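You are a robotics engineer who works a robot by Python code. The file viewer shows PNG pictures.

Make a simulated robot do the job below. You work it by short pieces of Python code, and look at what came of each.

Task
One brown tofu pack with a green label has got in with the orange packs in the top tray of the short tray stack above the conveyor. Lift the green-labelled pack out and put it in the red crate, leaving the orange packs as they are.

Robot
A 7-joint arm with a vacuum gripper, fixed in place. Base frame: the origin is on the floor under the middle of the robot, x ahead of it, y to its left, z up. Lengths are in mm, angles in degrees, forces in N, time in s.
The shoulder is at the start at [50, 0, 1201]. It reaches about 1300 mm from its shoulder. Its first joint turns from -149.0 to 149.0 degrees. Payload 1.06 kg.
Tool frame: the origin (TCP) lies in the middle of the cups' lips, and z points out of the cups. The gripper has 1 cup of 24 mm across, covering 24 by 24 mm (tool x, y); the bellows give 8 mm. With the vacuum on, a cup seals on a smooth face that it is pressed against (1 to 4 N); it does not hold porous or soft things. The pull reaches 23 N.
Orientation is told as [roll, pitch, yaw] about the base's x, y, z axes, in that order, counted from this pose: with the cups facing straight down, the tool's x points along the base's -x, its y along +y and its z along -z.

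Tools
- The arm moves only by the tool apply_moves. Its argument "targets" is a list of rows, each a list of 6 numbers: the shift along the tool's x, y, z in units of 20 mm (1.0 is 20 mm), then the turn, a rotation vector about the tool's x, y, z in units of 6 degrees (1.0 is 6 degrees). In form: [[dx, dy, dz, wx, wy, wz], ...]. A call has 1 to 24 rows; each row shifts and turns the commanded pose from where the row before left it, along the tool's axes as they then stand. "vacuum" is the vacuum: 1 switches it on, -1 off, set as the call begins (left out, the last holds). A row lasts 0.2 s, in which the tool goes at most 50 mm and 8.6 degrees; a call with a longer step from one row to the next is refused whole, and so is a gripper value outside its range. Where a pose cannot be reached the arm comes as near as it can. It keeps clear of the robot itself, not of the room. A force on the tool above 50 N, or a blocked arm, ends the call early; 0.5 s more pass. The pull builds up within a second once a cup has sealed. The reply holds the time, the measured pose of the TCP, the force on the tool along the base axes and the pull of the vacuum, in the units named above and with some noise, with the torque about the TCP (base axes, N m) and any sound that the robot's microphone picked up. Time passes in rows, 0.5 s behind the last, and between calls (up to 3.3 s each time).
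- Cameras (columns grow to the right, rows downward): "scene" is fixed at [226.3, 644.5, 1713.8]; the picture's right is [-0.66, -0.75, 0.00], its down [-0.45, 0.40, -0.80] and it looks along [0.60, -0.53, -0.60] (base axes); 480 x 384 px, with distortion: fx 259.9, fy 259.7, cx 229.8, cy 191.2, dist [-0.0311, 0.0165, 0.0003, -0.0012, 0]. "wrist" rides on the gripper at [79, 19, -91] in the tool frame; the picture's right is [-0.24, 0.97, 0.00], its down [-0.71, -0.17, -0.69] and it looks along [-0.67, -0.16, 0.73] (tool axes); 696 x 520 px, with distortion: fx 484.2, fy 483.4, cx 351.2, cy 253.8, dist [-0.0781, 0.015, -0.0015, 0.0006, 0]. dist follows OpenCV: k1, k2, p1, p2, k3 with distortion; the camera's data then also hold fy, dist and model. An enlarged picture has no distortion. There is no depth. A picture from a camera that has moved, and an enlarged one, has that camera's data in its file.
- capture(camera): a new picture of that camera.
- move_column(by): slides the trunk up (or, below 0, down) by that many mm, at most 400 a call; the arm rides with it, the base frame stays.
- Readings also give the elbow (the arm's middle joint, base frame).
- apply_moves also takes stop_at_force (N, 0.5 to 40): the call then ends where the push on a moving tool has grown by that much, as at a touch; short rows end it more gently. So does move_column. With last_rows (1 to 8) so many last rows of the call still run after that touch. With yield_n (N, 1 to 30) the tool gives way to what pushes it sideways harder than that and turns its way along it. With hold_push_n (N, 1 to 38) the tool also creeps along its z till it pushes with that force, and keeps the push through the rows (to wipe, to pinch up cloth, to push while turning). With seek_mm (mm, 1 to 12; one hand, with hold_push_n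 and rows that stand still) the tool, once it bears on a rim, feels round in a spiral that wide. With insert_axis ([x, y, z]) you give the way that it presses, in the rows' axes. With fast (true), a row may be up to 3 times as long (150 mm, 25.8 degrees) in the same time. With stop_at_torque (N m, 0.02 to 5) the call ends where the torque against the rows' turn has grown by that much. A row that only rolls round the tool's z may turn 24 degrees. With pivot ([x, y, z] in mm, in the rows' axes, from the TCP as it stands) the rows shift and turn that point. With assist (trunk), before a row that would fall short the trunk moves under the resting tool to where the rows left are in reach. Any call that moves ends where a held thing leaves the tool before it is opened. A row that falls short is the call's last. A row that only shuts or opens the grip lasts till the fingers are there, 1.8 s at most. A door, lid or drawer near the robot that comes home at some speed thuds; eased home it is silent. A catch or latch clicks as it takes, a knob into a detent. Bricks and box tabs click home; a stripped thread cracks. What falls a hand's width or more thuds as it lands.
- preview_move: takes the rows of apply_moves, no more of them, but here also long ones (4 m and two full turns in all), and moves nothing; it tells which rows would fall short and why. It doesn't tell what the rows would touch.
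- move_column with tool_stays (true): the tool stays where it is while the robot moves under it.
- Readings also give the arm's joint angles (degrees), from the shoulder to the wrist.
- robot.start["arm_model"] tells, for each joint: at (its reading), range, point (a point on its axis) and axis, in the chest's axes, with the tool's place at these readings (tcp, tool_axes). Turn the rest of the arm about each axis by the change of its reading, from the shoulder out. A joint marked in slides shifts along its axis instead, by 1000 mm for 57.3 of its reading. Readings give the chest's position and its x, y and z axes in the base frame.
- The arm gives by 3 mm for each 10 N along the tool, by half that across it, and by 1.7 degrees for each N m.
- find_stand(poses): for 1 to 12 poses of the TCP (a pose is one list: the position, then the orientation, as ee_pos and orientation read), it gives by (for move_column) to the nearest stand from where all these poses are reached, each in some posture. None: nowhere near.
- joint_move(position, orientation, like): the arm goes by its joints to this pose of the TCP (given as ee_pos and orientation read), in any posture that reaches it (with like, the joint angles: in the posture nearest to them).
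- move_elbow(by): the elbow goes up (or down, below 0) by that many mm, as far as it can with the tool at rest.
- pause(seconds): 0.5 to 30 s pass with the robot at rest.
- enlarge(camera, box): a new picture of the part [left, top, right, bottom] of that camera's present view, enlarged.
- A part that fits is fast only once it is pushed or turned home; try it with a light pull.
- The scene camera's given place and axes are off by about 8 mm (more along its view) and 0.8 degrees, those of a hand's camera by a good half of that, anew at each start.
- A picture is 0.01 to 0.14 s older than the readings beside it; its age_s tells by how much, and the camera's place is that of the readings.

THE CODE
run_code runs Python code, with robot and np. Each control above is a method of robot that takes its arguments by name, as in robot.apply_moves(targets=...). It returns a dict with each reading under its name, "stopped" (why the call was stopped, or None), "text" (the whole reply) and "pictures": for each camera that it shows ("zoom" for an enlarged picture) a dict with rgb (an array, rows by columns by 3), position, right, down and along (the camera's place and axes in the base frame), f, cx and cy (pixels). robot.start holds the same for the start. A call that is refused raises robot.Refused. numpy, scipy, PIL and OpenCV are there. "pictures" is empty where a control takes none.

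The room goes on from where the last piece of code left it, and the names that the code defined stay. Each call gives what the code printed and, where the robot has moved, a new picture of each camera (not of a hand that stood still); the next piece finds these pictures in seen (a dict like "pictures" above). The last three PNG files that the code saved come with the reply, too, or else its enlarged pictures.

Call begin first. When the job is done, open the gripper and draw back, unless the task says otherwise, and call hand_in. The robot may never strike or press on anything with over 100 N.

Request:
begin()

```text
The code runs in /workdir/runs/start0.
clock: 0.0
ee_pos: [932.0, -107.5, 1338.3]
orientation: [0.0, 0.0, 0.0]
wrist_force: [-0.2, 0.2, -0.5]
ft_torque: [0.01, 0.03, 0.02]
pull: 0.0
joint angles: [6.9, 110.3, 11.5, 15.4, 0.0, -110.3, -6.9]
elbow: [841.1, -94.7, 1495.2]
trunk travel left (down, up): [-696.0, 14.0]
chest position: [-0.7, 0.4, 1202.0]
chest axes: [[1.0, 0.0, 0.0], [0.0, 1.0, 0.0], [0.0, 0.0, 1.0]]
at 0 s; pictures: scene, wrist
```

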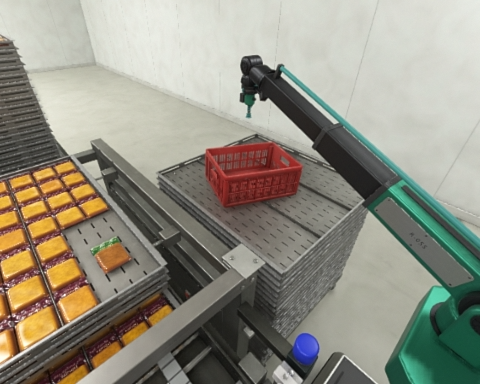

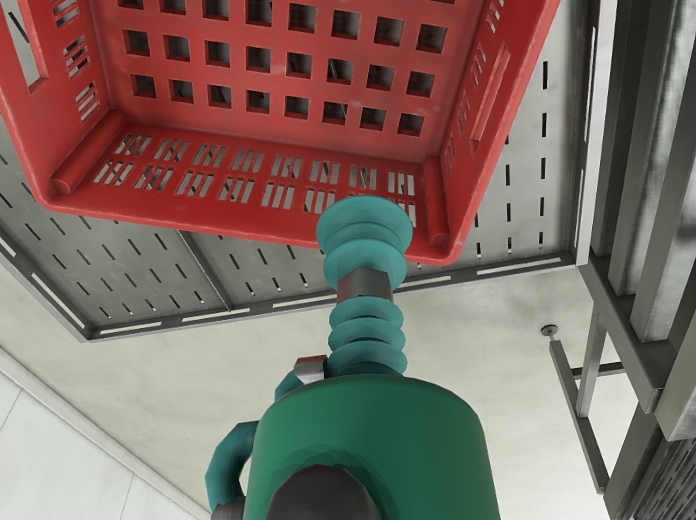

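```python
import pprint
s=robot.start
for k,v in s.items():
    if k!='pictures': print(k, v)
for k,p in s['pictures'].items():
    print(k,{a:b for a,b in p.items() if a!='rgb'})
from PIL import Image
z=robot.enlarge(camera='scene',box=[40,190,190,310])
Image.fromarray(z['pictures']['zoom']['rgb']).save('z1.png')
print({a:b for a,b in z['pictures']['zoom'].items() if a!='rgb'})
z2=robot.enlarge(camera='scene',box=[180,120,330,240])
Image.fromarray(z2['pictures']['zoom']['rgb']).save('z2.png')
z3=robot.enlarge(camera='scene',box=[0,0,480,384])
Image.fromarray(z3['pictures']['zoom']['rgb']).save('z3.png')
print(z3['pictures']['zoom']['rgb'].shape)
```

```text
stopped None
text clock: 0.0
ee_pos: [932.0, -107.5, 1338.3]
orientation: [0.0, 0.0, 0.0]
wrist_force: [-0.2, 0.2, -0.5]
ft_torque: [0.01, 0.03, 0.02]
pull: 0.0
joint angles: [6.9, 110.3, 11.5, 15.4, 0.0, -110.3, -6.9]
elbow: [841.1, -94.7, 1495.2]
trunk travel left (down, up): [-696.0, 14.0]
chest position: [-0.7, 0.4, 1202.0]
chest axes: [[1.0, 0.0, 0.0], [0.0, 1.0, 0.0], [0.0, 0.0, 1.0]]
clock 0.0
ee_pos [932.0, -107.5, 1338.3]
orientation [0.0, 0.0, 0.0]
wrist_force [-0.2, 0.2, -0.5]
ft_torque [0.01, 0.03, 0.02]
pull 0.0
joint angles [6.9, 110.3, 11.5, 15.4, 0.0, -110.3, -6.9]
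elbow [841.1, -94.7, 1495.2]
trunk travel left (down, up) [-696.0, 14.0]
chest position [-0.7, 0.4, 1202.0]
chest axes [[1.0, 0.0, 0.0], [0.0, 1.0, 0.0], [0.0, 0.0, 1.0]]
arm_model {'at': [6.93, 110.33, 11.49, 15.38, 0.0, -110.33, -6.93], 'range': [[-147.0, 147.0], [38.0, 138.0], [0.0, 18.0], [0.0, 18.0], [-164.0, 164.0], [-115.0, 115.0], [-172.0, 172.0]], 'point': [[50.0, 0.0, -129.9], [50.0, 0.0, 0.1], [571.8, -63.5, 194.8], [840.4, -96.1, 295.0], [840.4, -96.1, 295.0], [933.5, -107.4, 329.8], [933.5, -107.4, 264.8]], 'axis': [[0.0, 0.0, -1.0], [-0.1206, -0.9927, 0.0], [0.9309, -0.1131, 0.3474], [0.9309, -0.1131, 0.3474], [0.9309, -0.1131, 0.3474], [-0.1206, -0.9927, 0.0], [0.0, 0.0, -1.0]], 'slides': [False, False, True, True, False, False, False], 'tcp': [933.5, -107.4, 136.8], 'tool_axes': [[-1.0, 0.0, 0.0], [0.0, 1.0, 0.0], [0.0, 0.0, -1.0]]}
scene {'position': array([ 226.3,  644.5, 1713.8]), 'right': array([-0.6603, -0.751 ,  0.    ]), 'down': array([-0.4503,  0.3959, -0.8003]), 'along': array([ 0.601 , -0.5284, -0.5996]), 'f': 259.9, 'cx': 229.8, 'cy': 191.2, 'fy': 259.7, 'dist': array([-0.0311,  0.0165,  0.0003, -0.0012,  0.    ]), 'model': 'radial', 'age_s': 0.054}
wrist {'position': array([ 854.9,  -89.2, 1427.8]), 'right': array([ 2.359e-01,  9.717e-01, -7.000e-04]), 'down': array([ 0.7088, -0.1716,  0.6842]), 'along': array([ 0.6648, -0.1619, -0.7293]), 'f': 484.2, 'cx': 351.2, 'cy': 253.8, 'fy': 483.4, 'dist': array([-0.0781,  0.015 , -0.0015,  0.0006,  0.    ]), 'model': 'radial', 'age_s': 0.03}
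{'position': array([ 226.3,  644.5, 1713.8]), 'right': array([-0.6603, -0.751 ,  0.    ]), 'down': array([-0.4503,  0.3959, -0.8003]), 'along': array([ 0.601 , -0.5284, -0.5996]), 'f': 820.3, 'cx': 605.4, 'cy': 4.1, 'age_s': 0.054}
(384, 480, 3)
at 0 s; pictures: z1.png, z2.png, z3.png
```

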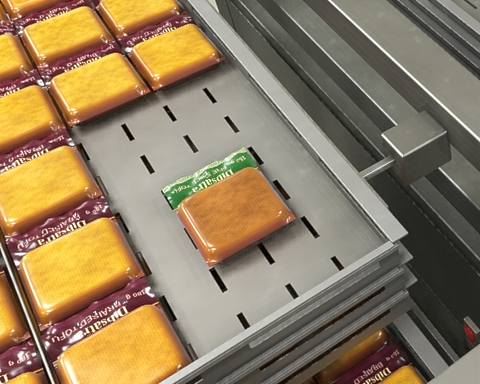

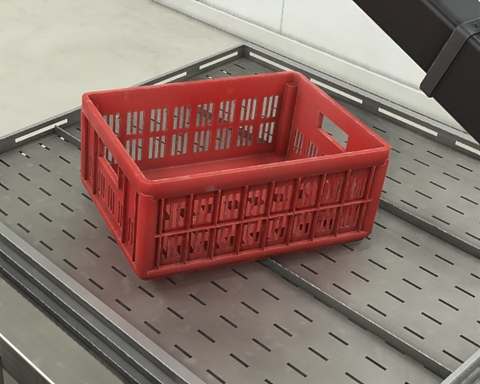

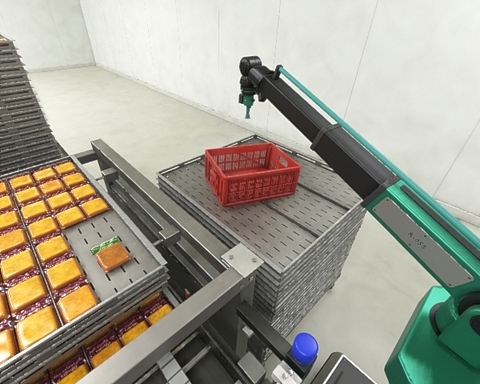

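```python
import cv2
from scipy.spatial.transform import Rotation as Rot
def ray(p,u,v):
    fy=p.get('fy',p['f'])
    K=np.array([[p['f'],0,p['cx']],[0,fy,p['cy']],[0,0,1.]])
    d=p.get('dist',None)
    if d is None: d=np.zeros(5)
    n=cv2.undistortPoints(np.array([[[u,v]]],float),K,np.array(d,float))[0,0]
    r=np.array(p['along'])+n[0]*np.array(p['right'])+n[1]*np.array(p['down'])
    return np.array(p['position'],float), r/np.linalg.norm(r)
def tri(*obs):
    A=np.zeros((3,3));b=np.zeros(3);rs=[]
    for p,u,v in obs:
        o,r=ray(p,u,v);M=np.eye(3)-np.outer(r,r);A+=M;b+=M@o;rs.append((o,M))
    x=np.linalg.solve(A,b)
    return x.round(1),[round(float(np.linalg.norm(M@(x-o))),1) for o,M in rs]
def onz(p,u,v,z):
    o,r=ray(p,u,v);return (o+r*(z-o[2])/r[2]).round(1)
def proj(p,X):
    d=np.array(X,float)-p['position']
    c=np.array([d@p['right'],d@p['down'],d@p['along']])
    fy=p.get('fy',p['f'])
    K=np.array([[p['f'],0,p['cx']],[0,fy,p['cy']],[0,0,1.]])
    dd=p.get('dist',None)
    if dd is None: dd=np.zeros(5)
    return cv2.projectPoints(c[None],np.zeros(3),np.zeros(3),K,np.array(dd,float))[0][0,0].round(1)
S0=s['pictures']['scene'];W0=s['pictures']['wrist'];Z1=z['pictures']['zoom'];Z2=z2['pictures']['zoom']
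print('crate far-left',tri((Z2,84,95),(W0,455,260)))
print('crate far-right',tri((Z2,298,72),(W0,42,205)))
print('tray far-right',tri((Z2,245,44),(W0,86,340)))
print('tray far-left',tri((S0,157,173),(W0,588,264)))
print('tcp',proj(S0,s['ee_pos']),proj(W0,s['ee_pos']))
for zz in (950,1000,1050,1100,1150,1200): print(zz,onz(Z1,235,212,zz),onz(S0,240,260,zz),onz(S0,306,343,zz))
```

```text
crate far-left (array([1215.9,  -65.8, 1074.3]), [4.0, 4.0])
crate far-right (array([1060.1, -434.7, 1061.6]), [13.6, 13.6])
tray far-right (array([1474.1, -754.2,  874.9]), [18.3, 18.3])
tray far-left (array([1424.9,  138.1,  917.3]), [0.1, 0.1])
tcp [254.2 113.3] [353.1 239.9]
950 [973.5 559.8 950. ] [654.7 218.5 950. ] [325.2 275.9 950. ]
1000 [ 924.6  565.4 1000. ] [ 626.6  246.4 1000. ] [ 318.8  300.  1000. ]
1050 [ 875.7  570.9 1050. ] [ 598.6  274.3 1050. ] [ 312.3  324.2 1050. ]
1100 [ 826.8  576.5 1100. ] [ 570.6  302.2 1100. ] [ 305.8  348.3 1100. ]
1150 [ 777.9  582.  1150. ] [ 542.5  330.  1150. ] [ 299.3  372.4 1150. ]
1200 [ 729.   587.5 1200. ] [ 514.5  357.9 1200. ] [ 292.9  396.6 1200. ]
at 0 s; pictures: none, as the robot has not moved
```

```python
D=np.diag([-1.,1,-1])
def Rof(o): return Rot.from_euler('xyz',o,degrees=True).as_matrix()@D
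last=dict(s)
def rows_to(pos,ori=None,step=30,astep=6,frm=None):
    frm=frm or last
    p0=np.array(frm['ee_pos'],float);R0=Rof(frm['orientation'])
    R1=R0 if ori is None else Rof(ori)
    p1=np.array(pos,float)
    rv=Rot.from_matrix(R0.T@R1).as_rotvec()
    n=int(max(1,np.ceil(np.linalg.norm(p1-p0)/step),np.ceil(np.degrees(np.linalg.norm(rv))/astep)))
    rows=[];R=R0
    for i in range(n):
        d=R.T@(p1-p0)/n
        rows.append([*(d/20),*(np.degrees(rv)/n/6)])
        R=R@Rot.from_rotvec(rv/n).as_matrix()
    return [[float(x) for x in r] for r in rows]
def show(r):
    print({k:r[k] for k in ('stopped','clock','ee_pos','orientation','wrist_force','ft_torque','pull','joint angles','elbow','chest position') if k in r})
    for l in r['text'].split('\n'):
        if 'sound' in l.lower() or 'short' in l.lower(): print('  !',l)
def go(pos,ori=None,step=30,astep=6,**kw):
    global last
    rows=rows_to(pos,ori,step,astep)
    for i in range(0,len(rows),24):
        r=robot.apply_moves(targets=rows[i:i+24],**kw);last=r
        if r['stopped']: break
    show(r);return r
def cap(c='wrist'):
    return robot.capture(camera=c)['pictures'][c]
print(robot.preview_move(targets=rows_to([740,-130,1380],[0,0,0]))['text'])
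r=go([740,-130,1380],[0,0,0])
W1=cap();S1=cap('scene')
```

```text
would fall short: row 1, 2, 3, 4, 5, 6, 7 (row 1: the arm would meet the robot's body; short by 9.0 mm and 0.0 degrees; no clear posture reaches the last pose from here; it does with the tool turned by [0.0, -15.0, 0.0] degrees about the base axes; with assist the robot looks for a place from which the rows are in reach)
{'stopped': None, 'clock': 0.7, 'ee_pos': [915.7, -108.4, 1342.4], 'orientation': [0.0, 0.0, 0.0], 'wrist_force': [0.7, 0.2, 0.3], 'ft_torque': [-0.04, 0.0, -0.01], 'pull': 0.0, 'joint angles': [7.1, 111.0, 11.1, 14.9, 0.0, -110.9, -7.1], 'elbow': [823.5, -98.4, 1501.5], 'chest position': [-0.4, 0.5, 1202.0]}
  ! out of reach, approached as far as the arm can: row 1 (row 1: the arm would meet the robot's body; short by 9.0 mm and 0.0 degrees)
at 1 s; pictures: scene, wrist
```

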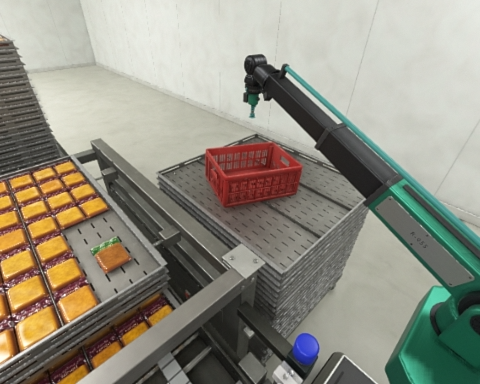

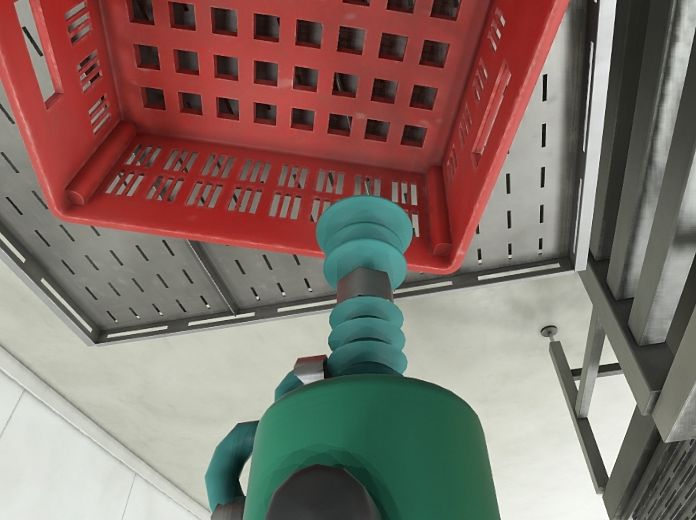

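```python
def go(pos,ori=None,step=30,astep=6,**kw):
    global last
    rows=rows_to(pos,ori,step,astep)
    for i in range(0,len(rows),24):
        t=robot.preview_move(targets=rows[i:i+24])['text']
        if 'would fall short' in t:
            print('NOT MOVED:',t);return None
        r=robot.apply_moves(targets=rows[i:i+24],**kw);last=r
        if r['stopped']: break
    show(r);return r
r=go([750,-150,1270],[0,0,0])
W2=cap();S2=cap('scene')
```

```text
{'stopped': None, 'clock': 2.6, 'ee_pos': [748.8, -150.2, 1269.5], 'orientation': [0.0, -0.1, 0.0], 'wrist_force': [-0.5, -0.5, -0.6], 'ft_torque': [0.02, 0.04, -0.01], 'pull': 0.1, 'joint angles': [12.2, 110.0, 6.2, 9.9, 0.0, -109.9, -12.2], 'elbow': [655.8, -130.2, 1428.0], 'chest position': [-0.7, 0.5, 1202.0]}
at 3 s; pictures: scene, wrist
```

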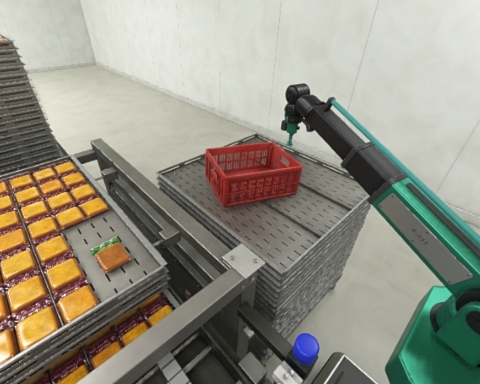

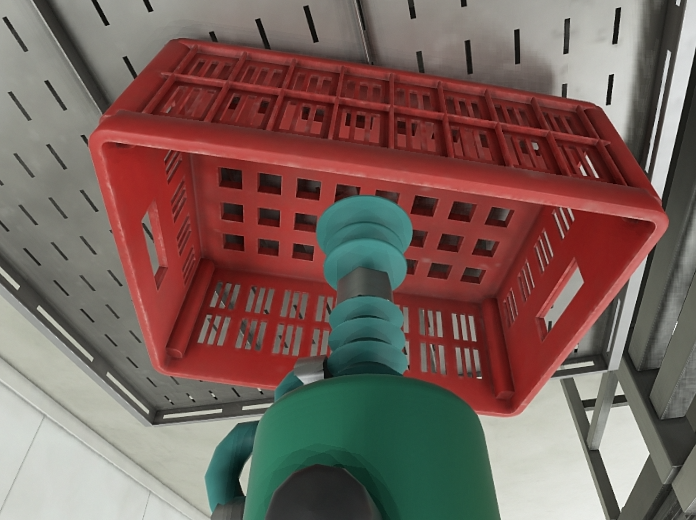

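```python
print('far-left',tri((W0,455,261),(W2,517,414)),tri((Z2,84,95),(W2,517,414)))
print('far-right',tri((W0,42,205),(W2,158,372)),tri((Z2,298,72),(W2,158,372)))
print('near-left',tri((Z2,146,186),(W2,664,218)))
print('near-right',tri((Z2,388,149),(W2,92,138)))
print('floor hole far-left',tri((W0,410,124),(W2,473,275)))
print('floor hole far-right',tri((W0,144,86),(W2,233,242)))
print('tray far-left',tri((W0,588,264),(W2,615,370)))
print('tray far-right',tri((W0,86,340),(W2,152,424)))
r=go([900,0,1320],[0,0,0])
r=go([800,420,1320],[0,0,0])
W3=cap();S3=cap('scene')
```

```text
far-left (array([1184.6,  -68.7, 1101.2]), [0.3, 0.3]) (array([1218.2,  -63.7, 1080.9]), [3.1, 3.1])
far-right (array([1043.6, -429.8, 1081.6]), [0.3, 0.3]) (array([1128.7, -499.4, 1014.2]), [3.5, 3.5])
near-left (array([ 937.6,   42.7, 1087.6]), [0.5, 0.5])
near-right (array([ 808.1, -356. , 1042.9]), [11.1, 11.1])
floor hole far-left (array([1119.2,  -86.5,  946.3]), [1.1, 1.1])
floor hole far-right (array([1015. , -361.3,  926. ]), [0.1, 0.1])
tray far-left (array([1394.9,  124.5,  944.1]), [1.5, 1.5])
tray far-right (array([1384.7, -680.6,  944.5]), [1.2, 1.2])
{'stopped': None, 'clock': 4.6, 'ee_pos': [901.4, -2.6, 1317.6], 'orientation': [-0.1, 0.1, 0.0], 'wrist_force': [0.1, -0.4, 0.5], 'ft_torque': [0.0, -0.01, 0.02], 'pull': 0.0, 'joint angles': [0.0, 110.0, 10.4, 14.0, -0.1, -110.1, 0.0], 'elbow': [806.6, -2.4, 1476.5], 'chest position': [-0.7, 0.3, 1202.0]}
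{'stopped': None, 'clock': 8.0, 'ee_pos': [799.2, 421.4, 1323.9], 'orientation': [-0.1, 0.0, 0.0], 'wrist_force': [1.1, -0.1, 0.0], 'ft_torque': [0.01, -0.02, 0.01], 'pull': 0.0, 'joint angles': [-29.4, 110.2, 10.9, 14.0, -0.1, -110.2, 29.3], 'elbow': [716.2, 375.8, 1485.5], 'chest position': [-0.6, 0.5, 1202.0]}
at 8 s; pictures: scene, wrist
```

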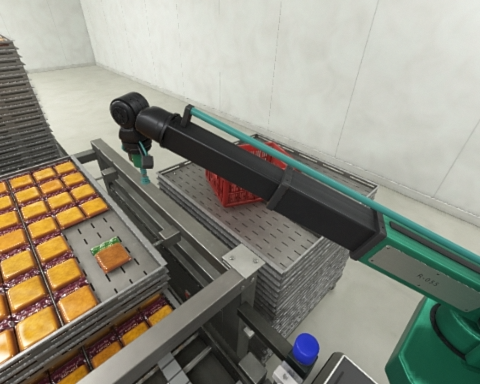

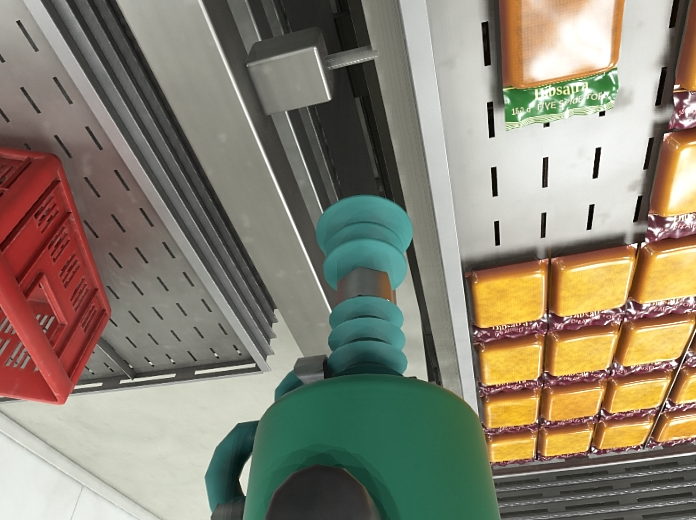

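```python
print('label far-right(-y)',tri((Z1,247,148),(W3,506,129)))
print('label far-left(+y)',tri((Z1,162,190),(W3,616,108)))
r=go([700,560,1310],[0,0,0])
W4=cap();S4=cap('scene')
```

```text
label far-right(-y) (array([ 950.4,  523. , 1046.7]), [6.1, 6.1])
label far-left(+y) (array([ 950.7,  613.7, 1046.7]), [5.4, 5.4])
{'stopped': None, 'clock': 9.6, 'ee_pos': [698.5, 560.0, 1308.7], 'orientation': [-0.1, -0.1, 0.0], 'wrist_force': [0.6, 0.0, 0.2], 'ft_torque': [0.01, 0.01, -0.04], 'pull': 0.1, 'joint angles': [-40.9, 109.3, 10.8, 13.8, -0.1, -109.3, 40.8], 'elbow': [627.6, 501.1, 1469.9], 'chest position': [-0.7, 0.5, 1202.0]}
at 10 s; pictures: scene, wrist
```

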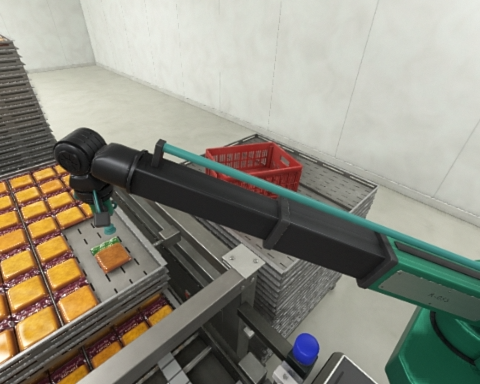

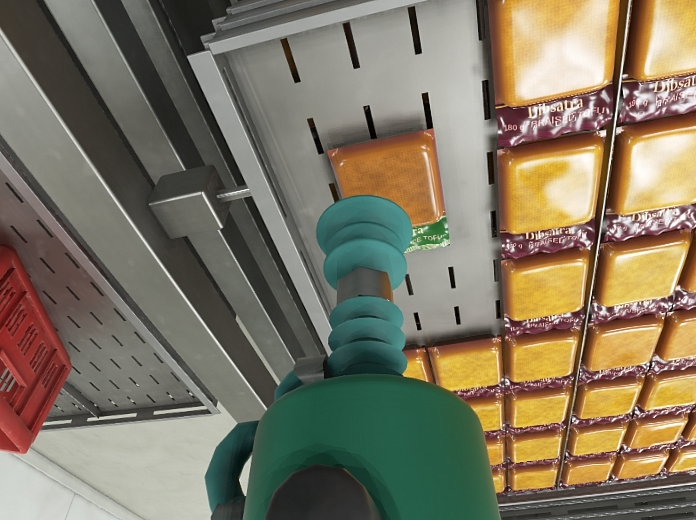

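```python
r=go([730,650,1250],[0,0,0])
W5=cap();Image.fromarray(W5['rgb']).save('w5.png')
r=go([790,560,1230],[0,0,0])
W6=cap();S6=cap('scene')
```

```text
{'stopped': None, 'clock': 10.9, 'ee_pos': [730.4, 653.0, 1250.7], 'orientation': [0.5, 0.1, 0.0], 'wrist_force': [-0.1, -0.2, -0.1], 'ft_torque': [0.02, 0.0, 0.0], 'pull': 0.2, 'joint angles': [-43.6, 104.4, 12.7, 15.6, 0.4, -104.2, 43.8], 'elbow': [663.1, 581.4, 1420.1], 'chest position': [-0.8, 0.4, 1202.0]}
{'stopped': None, 'clock': 12.1, 'ee_pos': [790.7, 557.0, 1230.5], 'orientation': [0.0, 0.1, 0.0], 'wrist_force': [-0.4, -0.3, -0.1], 'ft_torque': [0.01, 0.01, 0.02], 'pull': 0.0, 'joint angles': [-36.9, 103.4, 12.2, 15.0, 0.0, -103.6, 36.9], 'elbow': [713.7, 498.0, 1397.1], 'chest position': [-0.8, 0.5, 1202.0]}
at 12 s; pictures: scene, wrist, w5.png
```

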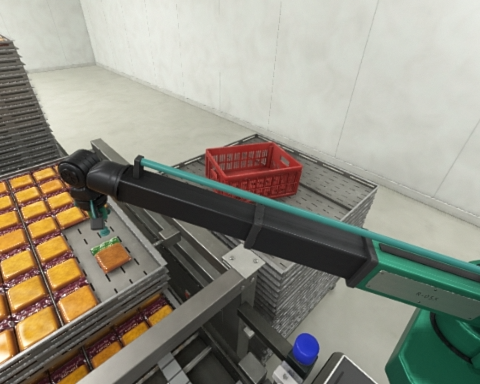

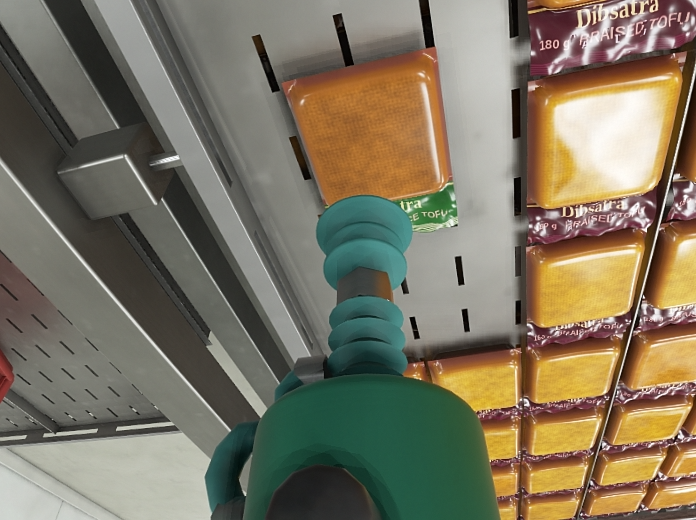

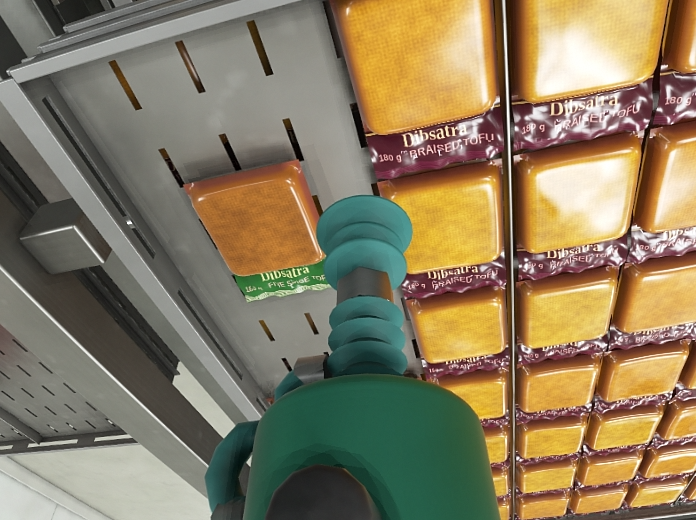

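```python
print('near -y corner',tri((W4,328,151),(W5,183,186),(W6,283,83)))
print('near +y corner',tri((W4,433,129),(W5,298,160),(W6,436,47)))
print('label far -y',tri((W3,506,129),(W5,247,301)))
print('label far +y',tri((W3,616,108),(W4,450,244),(W6,458,224)))
print('slot end',tri((W4,366,106),(W5,222,135),(W6,338,14)))
print('slot end2',tri((W4,310,118),(W5,161,150),(W6,255,36)))
print('tray corner',tri((W4,202,38),(W5,8,71)), tri((W4,202,38),(W5,8,71),(Z1,408,233)))
print('box corner',tri((W4,149,204),(W5,20,237),(W6,58,172)))
for zz in (1050,1060,1070,1080):
    print(zz,onz(W4,388,182,zz),onz(W5,260,222,zz),onz(W6,372,135,zz),onz(Z1,238,210,zz))
Image.fromarray(robot.enlarge(camera='wrist',box=[260,30,490,250])['pictures']['zoom']['rgb']).save('z1.png')
Image.fromarray(robot.enlarge(camera='scene',box=[180,210,380,384])['pictures']['zoom']['rgb']).save('z2.png')
```

```text
near -y corner (array([ 809.6,  514.9, 1069.5]), [0.9, 0.2, 0.7])
near +y corner (array([ 809.6,  597.3, 1069.1]), [1.1, 0.5, 0.7])
label far -y (array([ 931.1,  513.2, 1069.3]), [0.2, 0.2])
label far +y (array([ 929.9,  597.5, 1070.8]), [0.9, 0.6, 1.1])
slot end (array([ 786.1,  551.1, 1056.2]), [1.1, 0.4, 0.8])
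slot end2 (array([ 786.3,  506. , 1055.7]), [0.3, 0.3, 0.4])
tray corner (array([ 704.9,  458.4, 1077.9]), [1.5, 1.5]) (array([ 702.7,  465.8, 1091.8]), [3.5, 2.7, 2.4])
box corner (array([ 850.6,  317.9, 1023.1]), [1.3, 0.9, 0.4])
1050 [ 863.9  552.9 1050. ] [ 866.5  546.9 1050. ] [ 861.8  553.7 1050. ] [ 876.2  567.7 1050. ]
1060 [ 856.9  553.6 1060. ] [ 859.1  551.1 1060. ] [ 856.3  554.5 1060. ] [ 866.4  568.8 1060. ]
1070 [ 849.9  554.4 1070. ] [ 851.8  555.3 1070. ] [ 850.7  555.4 1070. ] [ 856.6  570.  1070. ]
1080 [ 842.9  555.1 1080. ] [ 844.4  559.5 1080. ] [ 845.2  556.3 1080. ] [ 846.8  571.1 1080. ]
at 12 s; pictures: z1.png, z2.png
```

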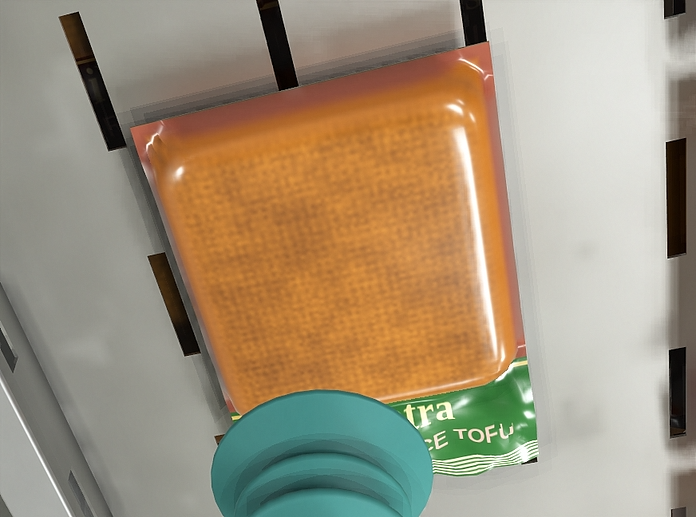

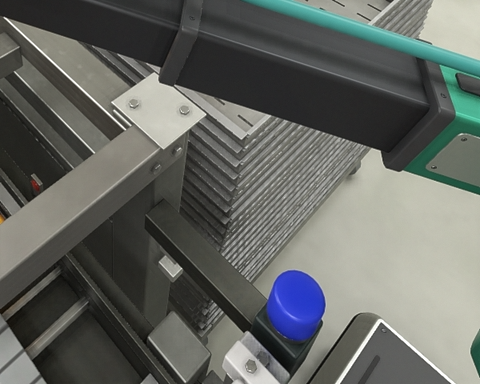

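```python
r=go([852,554,1170],[0,0,0],step=20)
r=go([852,554,1115],[0,0,0],step=12)
r=robot.pause(seconds=0.6);last=r;show(r)
W7=cap();S7=cap('scene')
Image.fromarray(robot.enlarge(camera='scene',box=[50,190,200,310])['pictures']['zoom']['rgb']).save('z1.png')
print(proj(W7,[852,554,1082]))
```

```text
{'stopped': None, 'clock': 13.5, 'ee_pos': [852.6, 554.5, 1171.3], 'orientation': [0.0, 0.1, 0.0], 'wrist_force': [-1.3, -0.3, 0.8], 'ft_torque': [0.03, 0.02, -0.02], 'pull': 0.0, 'joint angles': [-34.7, 99.5, 13.2, 16.0, -0.1, -99.6, 34.6], 'elbow': [769.7, 500.8, 1347.4], 'chest position': [-0.8, 0.6, 1202.0]}
{'stopped': None, 'clock': 14.9, 'ee_pos': [851.0, 554.2, 1115.0], 'orientation': [0.0, 0.1, 0.0], 'wrist_force': [0.6, 0.2, -0.1], 'ft_torque': [0.02, 0.01, 0.01], 'pull': 0.1, 'joint angles': [-34.6, 96.2, 13.0, 15.7, -0.1, -96.4, 34.6], 'elbow': [769.6, 498.9, 1298.7], 'chest position': [-0.9, 0.5, 1202.0]}
{'stopped': None, 'clock': 15.5, 'ee_pos': [851.8, 555.0, 1113.9], 'orientation': [0.0, 0.1, 0.0], 'wrist_force': [0.3, -0.3, 0.0], 'ft_torque': [0.0, 0.0, -0.02], 'pull': 0.0, 'joint angles': [-34.7, 96.2, 13.0, 15.7, -0.1, -96.3, 34.6], 'elbow': [769.6, 498.9, 1298.7], 'chest position': [-0.7, 0.6, 1202.0]}
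[354.1 172. ]
at 15 s; pictures: scene, wrist, z1.png
```

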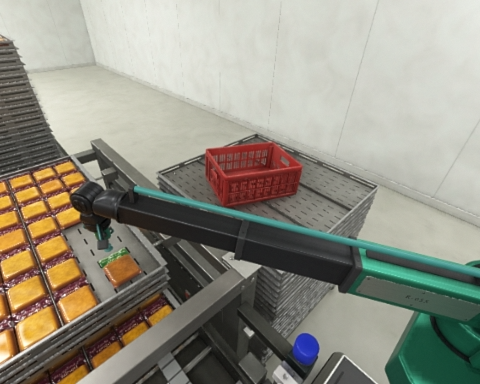

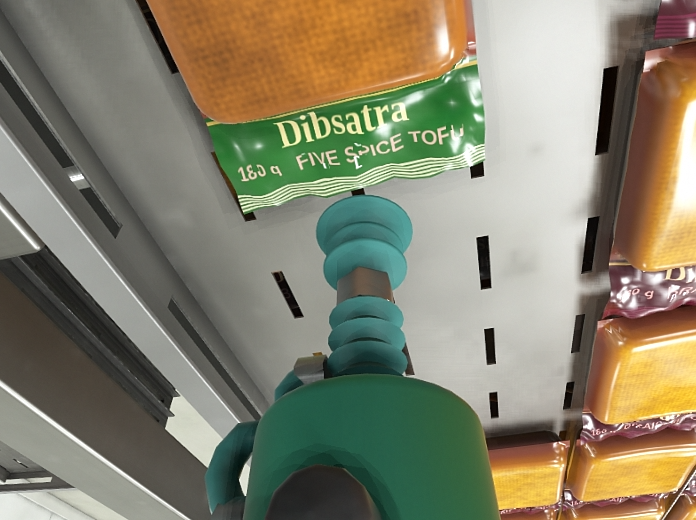

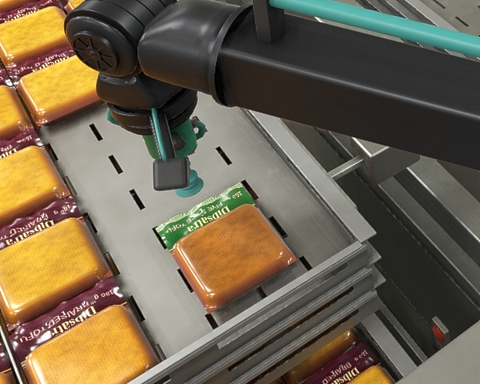

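```python
print('label corners now',onz(W7,243,213,1069.5),onz(W7,484,161,1069.5))
r=go([800,554,1180],[0,0,0],step=15)
r=go([730,560,1200],[0,0,0],step=20)
r=robot.pause(seconds=1.0);last=r
W8=cap();S8=cap('scene')
r=robot.pause(seconds=2.0);last=r;show(r)
W9=cap();S9=cap('scene')
print('diff',np.abs(W8['rgb'].astype(int)-W9['rgb']).mean())
Image.fromarray(W8['rgb']).save('w8.png')
Image.fromarray(robot.enlarge(camera='scene',box=[40,190,190,310])['pictures']['zoom']['rgb']).save('z1.png')
```

```text
label corners now [ 867.6  509.5 1069.5] [ 865.6  594.3 1069.5]
{'stopped': None, 'clock': 17.1, 'ee_pos': [801.3, 553.9, 1179.2], 'orientation': [-0.1, -0.4, 0.0], 'wrist_force': [-0.5, 0.2, 0.5], 'ft_torque': [0.02, 0.01, 0.02], 'pull': 0.0, 'joint angles': [-36.5, 100.4, 12.1, 14.7, -0.3, -100.2, 36.5], 'elbow': [718.6, 496.1, 1356.2], 'chest position': [-0.6, 0.6, 1202.0]}
{'stopped': None, 'clock': 18.2, 'ee_pos': [727.2, 558.7, 1200.5], 'orientation': [-0.1, -0.4, 0.0], 'wrist_force': [0.1, 0.8, 0.1], 'ft_torque': [-0.01, -0.02, 0.03], 'pull': 0.0, 'joint angles': [-39.6, 102.4, 10.7, 13.3, -0.3, -102.1, 39.6], 'elbow': [652.7, 497.9, 1371.5], 'chest position': [-1.0, 0.6, 1202.0]}
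{'stopped': None, 'clock': 21.2, 'ee_pos': [727.6, 560.7, 1200.6], 'orientation': [-0.1, -0.3, 0.0], 'wrist_force': [-0.3, 0.1, -0.4], 'ft_torque': [-0.01, -0.01, 0.01], 'pull': 0.1, 'joint angles': [-39.6, 102.3, 10.7, 13.3, -0.3, -102.2, 39.6], 'elbow': [653.1, 497.6, 1371.5], 'chest position': [-0.7, 0.6, 1202.0]}
diff 7.833334254347186
at 21 s; pictures: scene, wrist, w8.png, z1.png
```

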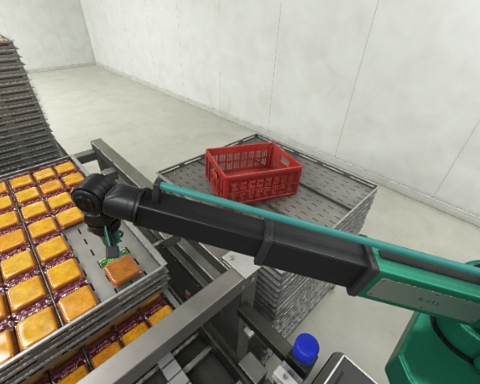

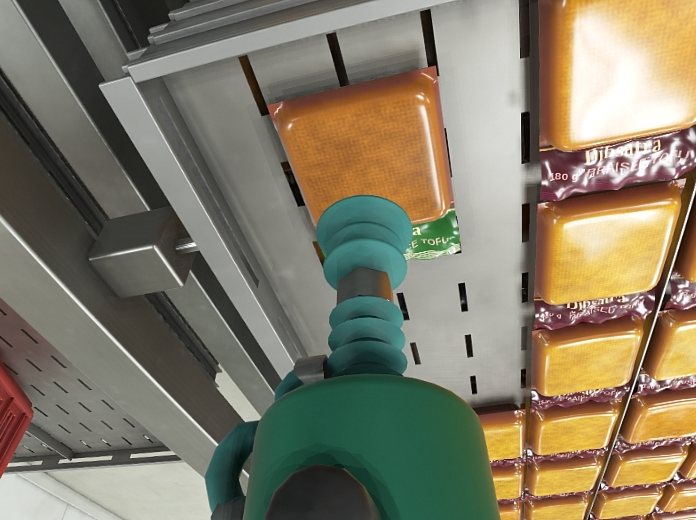

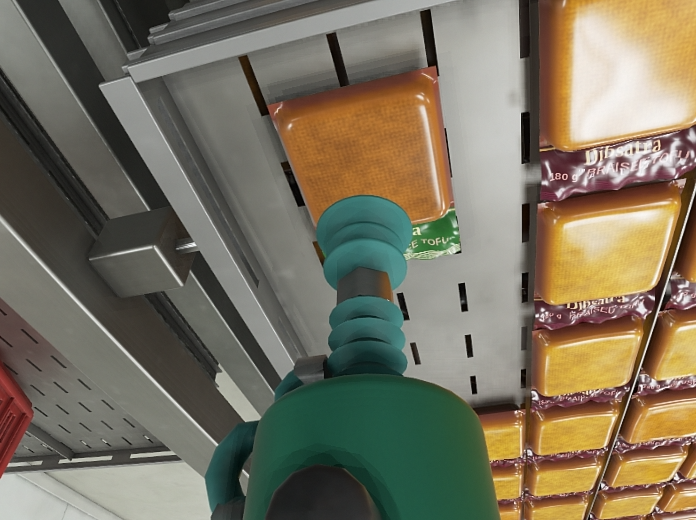

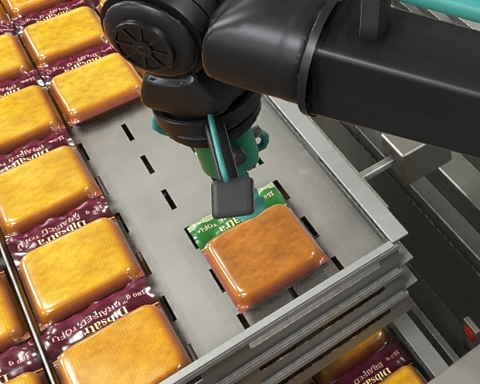

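```python
a=onz(W9,269,105,1069.5);b=onz(W9,437,66,1069.5);c=onz(W9,461,252,1069.5)
print(a,b,c,tri((W9,461,252),(W7,484,161)))
print('tray corner',onz(W9,123,68,1077.9))
ctr=(a+b)/2+np.array([44,0,0]);print(ctr,onz(W9,365,158,1082))
r=go([ctr[0],ctr[1]-1,1160],[0,0,0],step=20)
r=go([ctr[0],ctr[1]-1,1108],[0,0,0],step=12)
r=robot.pause(seconds=0.5);last=r;show(r)
W10=cap()
print(proj(W10,[ctr[0],ctr[1],1082]))
```

```text
[ 745.7  514.3 1069.5] [ 745.4  596.7 1069.5] [ 867.7  597.4 1069.5] (array([ 865.4,  595.7, 1070.9]), [1.7, 1.7])
tray corner [ 708.3  458.4 1077.9]
[ 789.55  555.5  1069.5 ] [ 778.7  554.9 1082. ]
{'stopped': None, 'clock': 22.4, 'ee_pos': [790.1, 554.7, 1159.4], 'orientation': [0.2, 0.1, 0.1], 'wrist_force': [0.4, -0.3, 0.3], 'ft_torque': [0.02, 0.01, 0.0], 'pull': 0.1, 'joint angles': [-36.8, 99.3, 11.8, 14.4, 0.2, -99.3, 36.8], 'elbow': [710.9, 495.0, 1336.0], 'chest position': [-0.5, 0.6, 1202.0]}
{'stopped': None, 'clock': 24.0, 'ee_pos': [790.5, 552.8, 1108.3], 'orientation': [-0.2, 0.4, 0.0], 'wrist_force': [0.5, 0.0, 0.4], 'ft_torque': [-0.02, -0.01, -0.02], 'pull': 0.1, 'joint angles': [-36.8, 96.2, 11.7, 14.2, 0.1, -96.6, 36.8], 'elbow': [713.3, 490.9, 1288.9], 'chest position': [-0.8, 0.5, 1202.0]}
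{'stopped': None, 'clock': 24.5, 'ee_pos': [790.5, 552.8, 1108.5], 'orientation': [-0.2, 0.4, 0.0], 'wrist_force': [-0.4, -0.4, 0.2], 'ft_torque': [0.0, 0.03, 0.03], 'pull': 0.1, 'joint angles': [-36.8, 96.2, 11.7, 14.2, 0.1, -96.6, 36.8], 'elbow': [713.3, 490.9, 1288.9], 'chest position': [-0.7, 0.6, 1202.0]}
[359.7 177.5]
at 24 s; pictures: scene, wrist
```

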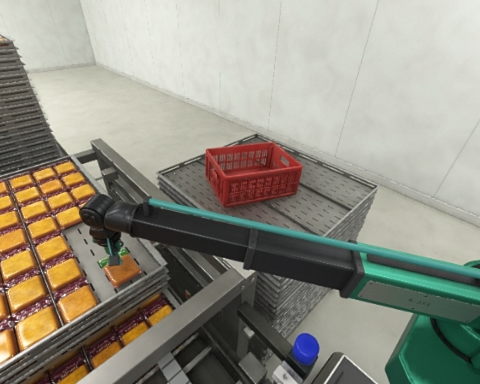

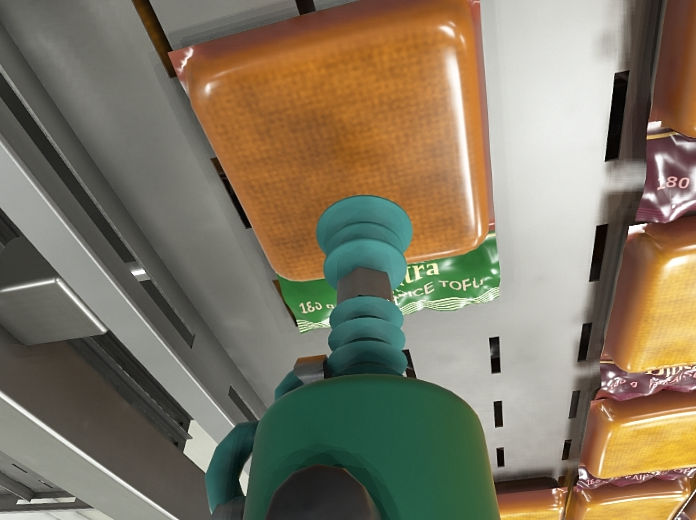

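```python
print([onz(W10,u,v,1082) for u,v in [(200,90),(462,25),(478,245),(285,275)]])
r=go([790,552,1074],[0,0,0],step=2.5,stop_at_force=3)
r=robot.apply_moves(targets=[[0]*6]*5,vacuum=1);last=r;show(r)
```

```text
[array([ 753.9,  522. , 1082. ]), array([ 753.6,  588.2, 1082. ]), array([ 824.1,  587.2, 1082. ]), array([ 822.7,  521.4, 1082. ])]
{'stopped': "stopped in row 14: the force on the tool changed by as much as was asked; the commanded pose now lies on the row's line, as far along as the tool got", 'clock': 27.7, 'ee_pos': [790.6, 551.9, 1080.8], 'orientation': [-0.1, -0.3, 0.0], 'wrist_force': [0.3, -0.3, 2.8], 'ft_torque': [-0.01, 0.04, 0.03], 'pull': 0.1, 'joint angles': [-36.8, 94.5, 11.5, 14.0, -0.3, -94.3, 36.8], 'elbow': [709.7, 494.1, 1267.7], 'chest position': [-0.9, 0.4, 1202.0]}
{'stopped': None, 'clock': 29.1, 'ee_pos': [790.6, 551.9, 1080.5], 'orientation': [-0.1, -0.3, 0.0], 'wrist_force': [0.8, -0.5, 1.4], 'ft_torque': [0.02, 0.0, 0.0], 'pull': 22.8, 'joint angles': [-36.8, 94.5, 11.5, 14.0, -0.3, -94.3, 36.8], 'elbow': [709.7, 494.1, 1267.7], 'chest position': [-0.9, 0.4, 1202.0]}
at 29 s; pictures: scene, wrist
```

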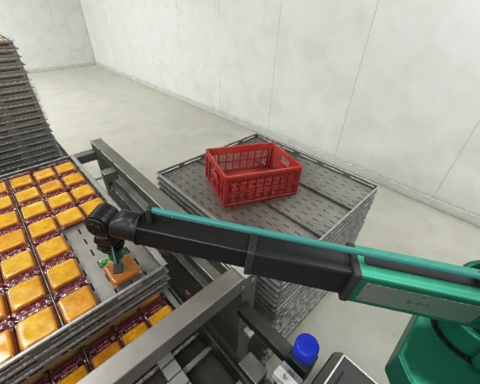

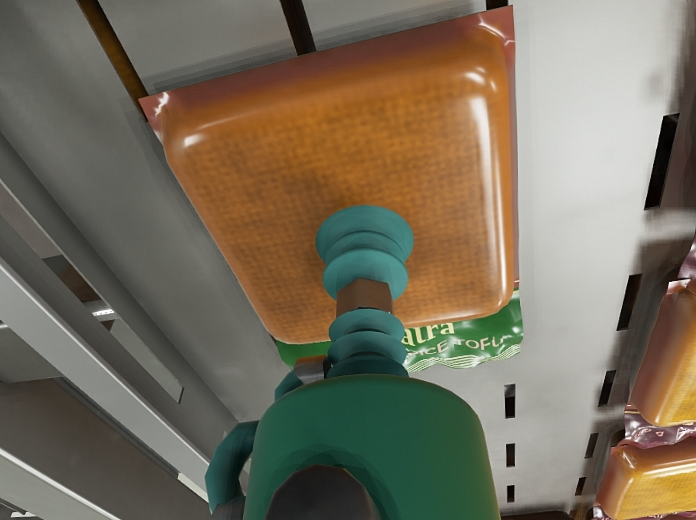

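```python
r=go([790.6,552,1110],[0,0,0],step=4)
r=go([790.6,552,1240],[0,0,0],step=10)
r=robot.pause(seconds=0.6);last=r;show(r)
Image.fromarray(robot.enlarge(camera='scene',box=[30,160,200,310])['pictures']['zoom']['rgb']).save('z1.png')
```

```text
{'stopped': None, 'clock': 31.0, 'ee_pos': [790.0, 552.1, 1110.1], 'orientation': [0.2, 0.1, 0.0], 'wrist_force': [0.3, -0.2, -1.7], 'ft_torque': [-0.02, 0.02, -0.02], 'pull': 22.7, 'joint angles': [-36.7, 96.3, 11.6, 14.1, 0.2, -96.2, 36.8], 'elbow': [709.4, 492.2, 1292.5], 'chest position': [-0.7, 0.6, 1202.0]}
{'stopped': None, 'clock': 34.1, 'ee_pos': [789.5, 551.8, 1239.6], 'orientation': [-0.2, -0.3, 0.0], 'wrist_force': [0.7, -0.4, -2.2], 'ft_torque': [0.0, 0.02, -0.02], 'pull': 23.2, 'joint angles': [-36.7, 104.1, 12.3, 14.7, -0.3, -104.0, 36.7], 'elbow': [708.7, 493.0, 1407.4], 'chest position': [-0.6, 0.6, 1202.0]}
{'stopped': None, 'clock': 34.7, 'ee_pos': [789.2, 552.0, 1239.6], 'orientation': [-0.3, -0.3, 0.0], 'wrist_force': [0.5, 0.7, -1.7], 'ft_torque': [-0.01, 0.0, -0.02], 'pull': 23.2, 'joint angles': [-36.7, 104.1, 12.3, 14.7, -0.3, -104.0, 36.7], 'elbow': [709.5, 493.8, 1410.7], 'chest position': [-0.6, 0.6, 1202.0]}
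at 35 s; pictures: scene, wrist, z1.png
```

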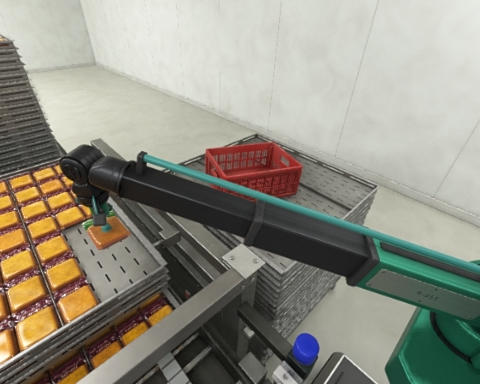

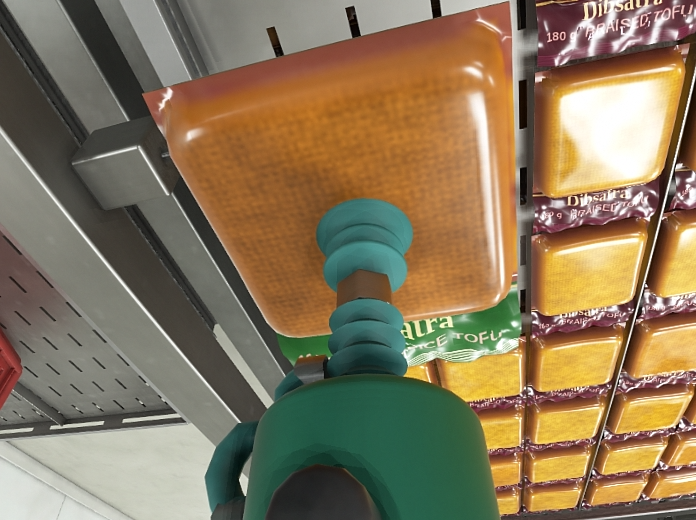

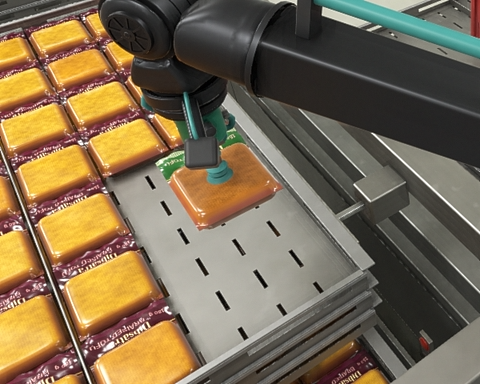

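```python
for zz in (1080,1090,1100):
    C=np.array([onz(W2,u,v,zz) for u,v in [(517,414),(158,372),(92,138),(664,218)]])
    print(C,C.mean(0),[round(np.linalg.norm(C[i]-C[i-1])) for i in range(4)])
r=go([900,250,1250],[0,0,0],step=20)
if r and not r['stopped']: r=go([985,-185,1240],[0,0,-15],step=20)
r=robot.pause(seconds=0.6);last=r;show(r)
W11=cap()
Image.fromarray(robot.enlarge(camera='scene',box=[180,100,330,220])['pictures']['zoom']['rgb']).save('z1.png')
```

```text
[[1226.8  -63.3 1080. ]
 [1046.  -431.9 1080. ]
 [ 783.8 -335.2 1080. ]
 [ 945.8   47.8 1080. ]] [1000.6  -195.65 1080.  ] [302, 411, 279, 416]
[[1206.8  -65.7 1090. ]
 [1032.5 -421.2 1090. ]
 [ 779.7 -327.9 1090. ]
 [ 935.9   41.4 1090. ]] [ 988.725 -193.35  1090.   ] [291, 396, 269, 401]
[[1186.9  -68.2 1100. ]
 [1019.  -410.4 1100. ]
 [ 775.7 -320.7 1100. ]
 [ 926.    35.  1100. ]] [ 976.9   -191.075 1100.   ] [281, 381, 259, 386]
{'stopped': None, 'clock': 38.5, 'ee_pos': [899.0, 249.0, 1247.3], 'orientation': [-0.1, 0.2, 0.0], 'wrist_force': [0.5, 0.6, -1.4], 'ft_torque': [0.01, -0.04, 0.02], 'pull': 22.2, 'joint angles': [-16.3, 105.2, 11.5, 13.6, 0.0, -105.3, 16.3], 'elbow': [805.4, 222.4, 1416.1], 'chest position': [-0.7, 0.6, 1202.0]}
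{'stopped': None, 'clock': 43.5, 'ee_pos': [984.8, -184.4, 1240.3], 'orientation': [0.5, 0.1, -15.3], 'wrist_force': [0.3, 0.1, -1.1], 'ft_torque': [0.02, 0.02, -0.01], 'pull': 22.3, 'joint angles': [11.3, 103.7, 13.4, 15.3, 0.5, -103.8, 4.0], 'elbow': [887.0, -166.8, 1411.6], 'chest position': [-0.6, 0.5, 1202.0]}
{'stopped': None, 'clock': 44.1, 'ee_pos': [984.8, -184.2, 1240.5], 'orientation': [0.5, 0.1, -15.3], 'wrist_force': [-0.3, -0.1, -1.4], 'ft_torque': [0.01, 0.03, 0.03], 'pull': 22.5, 'joint angles': [11.3, 103.7, 13.4, 15.3, 0.5, -103.8, 4.0], 'elbow': [888.0, -165.8, 1406.9], 'chest position': [-0.6, 0.4, 1202.0]}
at 44 s; pictures: scene, wrist, z1.png
```

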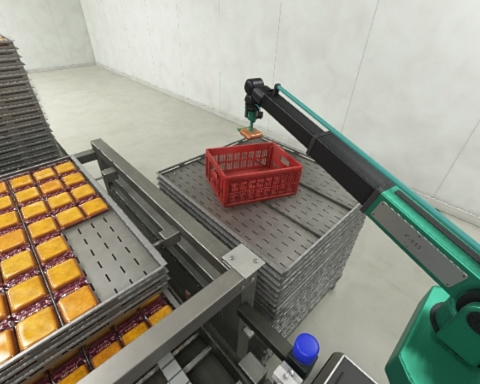

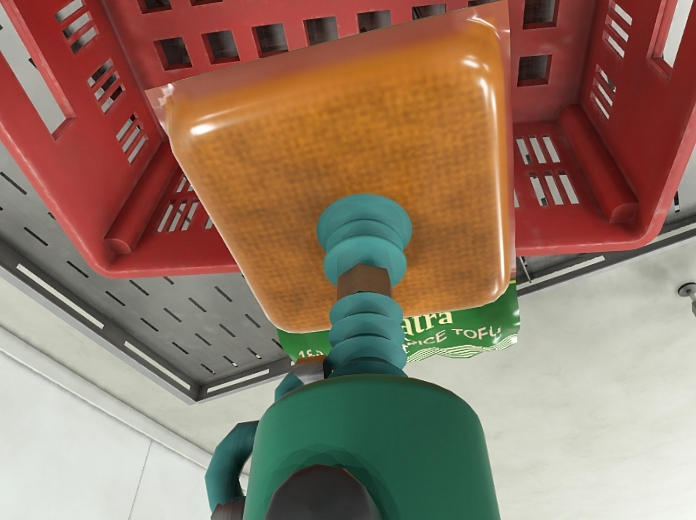

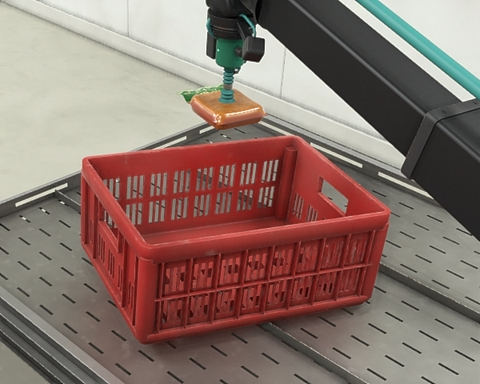

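```python
print('far-left',tri((W0,455,261),(W2,517,414),(W11,648,245)))
print('far-right',tri((W0,42,205),(W2,158,372),(W11,100,275)))
r=go([995,-194,1200],[0,0,69],step=15,astep=4)
if r and not r['stopped']: r=go([995,-194,1130],[0,0,69],step=10)
r=robot.pause(seconds=0.6);last=r;show(r)
W12=cap()
Image.fromarray(robot.enlarge(camera='scene',box=[180,100,330,220])['pictures']['zoom']['rgb']).save('z1.png')
```

```text
far-left (array([1193.4,  -69.6, 1095.9]), [2.6, 2.4, 3.8])
far-right (array([1043.9, -430.3, 1081.9]), [1.0, 0.3, 1.3])
{'stopped': None, 'clock': 48.8, 'ee_pos': [995.2, -195.0, 1199.2], 'orientation': [0.2, 0.1, 69.4], 'wrist_force': [-0.7, 0.5, -1.3], 'ft_torque': [0.03, 0.0, 0.0], 'pull': 22.9, 'joint angles': [11.6, 101.2, 13.5, 15.3, -0.1, -101.3, -81.1], 'elbow': [899.3, -175.4, 1372.9], 'chest position': [-0.6, 0.4, 1202.0]}
{'stopped': None, 'clock': 50.6, 'ee_pos': [994.0, -194.0, 1130.8], 'orientation': [0.1, 0.3, 68.9], 'wrist_force': [0.2, -0.1, -0.8], 'ft_torque': [-0.01, 0.05, 0.01], 'pull': 23.1, 'joint angles': [11.6, 97.2, 13.2, 15.0, -0.1, -97.3, -80.5], 'elbow': [899.5, -170.9, 1309.9], 'chest position': [-0.5, 0.4, 1202.0]}
{'stopped': None, 'clock': 51.2, 'ee_pos': [994.0, -194.0, 1131.0], 'orientation': [0.1, 0.3, 68.9], 'wrist_force': [0.3, 0.2, -2.0], 'ft_torque': [0.01, 0.0, -0.01], 'pull': 23.3, 'joint angles': [11.6, 97.2, 13.2, 15.0, -0.1, -97.3, -80.5], 'elbow': [899.5, -170.9, 1309.9], 'chest position': [-0.6, 0.4, 1202.0]}
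at 51 s; pictures: scene, wrist, z1.png
```

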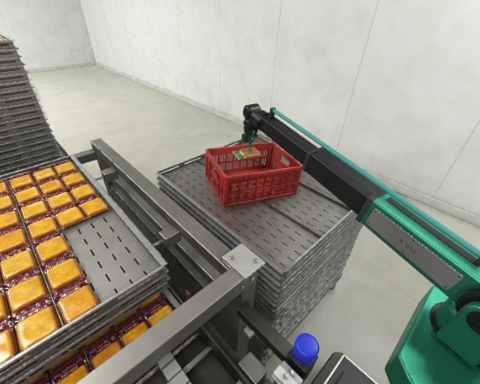

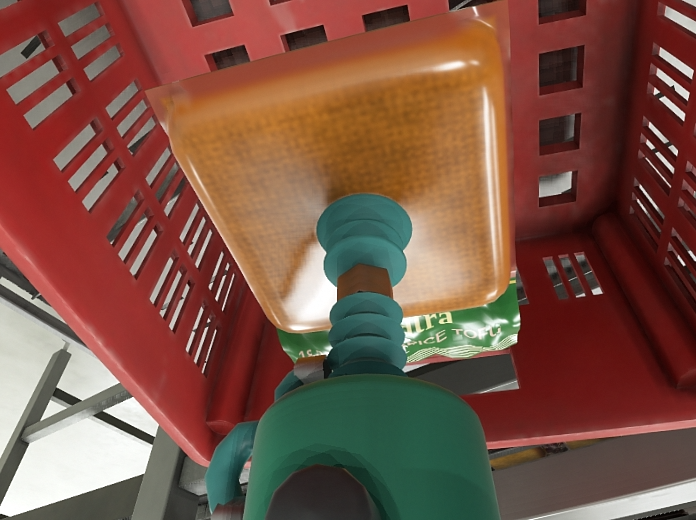

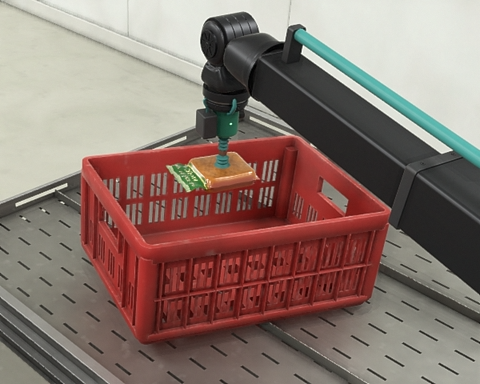

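```python
print(W12['position'],proj(S0,W12['position']))
print('rim corners',onz(W12,205,462,1088))
r=go([994,-194,1020],[0,0,69],step=5,stop_at_force=4)
r=robot.pause(seconds=0.5);last=r;show(r)
W13=cap()
Image.fromarray(robot.enlarge(camera='scene',box=[190,110,350,238])['pictures']['zoom']['rgb']).save('z1.png')
```

```text
[ 949.  -260.4 1220.9] [273.2 129.2]
rim corners [1204.   -60.2 1088. ]
{'stopped': None, 'clock': 56.2, 'ee_pos': [996.5, -194.6, 1017.9], 'orientation': [0.0, -0.3, 68.9], 'wrist_force': [-0.1, 0.2, -2.9], 'ft_torque': [0.01, 0.01, 0.04], 'pull': 23.1, 'joint angles': [11.7, 90.7, 13.1, 14.7, 0.3, -90.6, -80.5], 'elbow': [895.1, -171.9, 1209.5], 'chest position': [-0.5, 0.4, 1202.0]}
{'stopped': None, 'clock': 56.7, 'ee_pos': [996.4, -194.6, 1018.2], 'orientation': [0.0, -0.3, 68.9], 'wrist_force': [-0.7, -0.7, -1.9], 'ft_torque': [-0.01, 0.02, -0.01], 'pull': 23.2, 'joint angles': [11.7, 90.7, 13.1, 14.7, 0.3, -90.6, -80.5], 'elbow': [895.1, -171.9, 1209.5], 'chest position': [-0.6, 0.4, 1202.0]}
at 57 s; pictures: scene, wrist, z1.png
```

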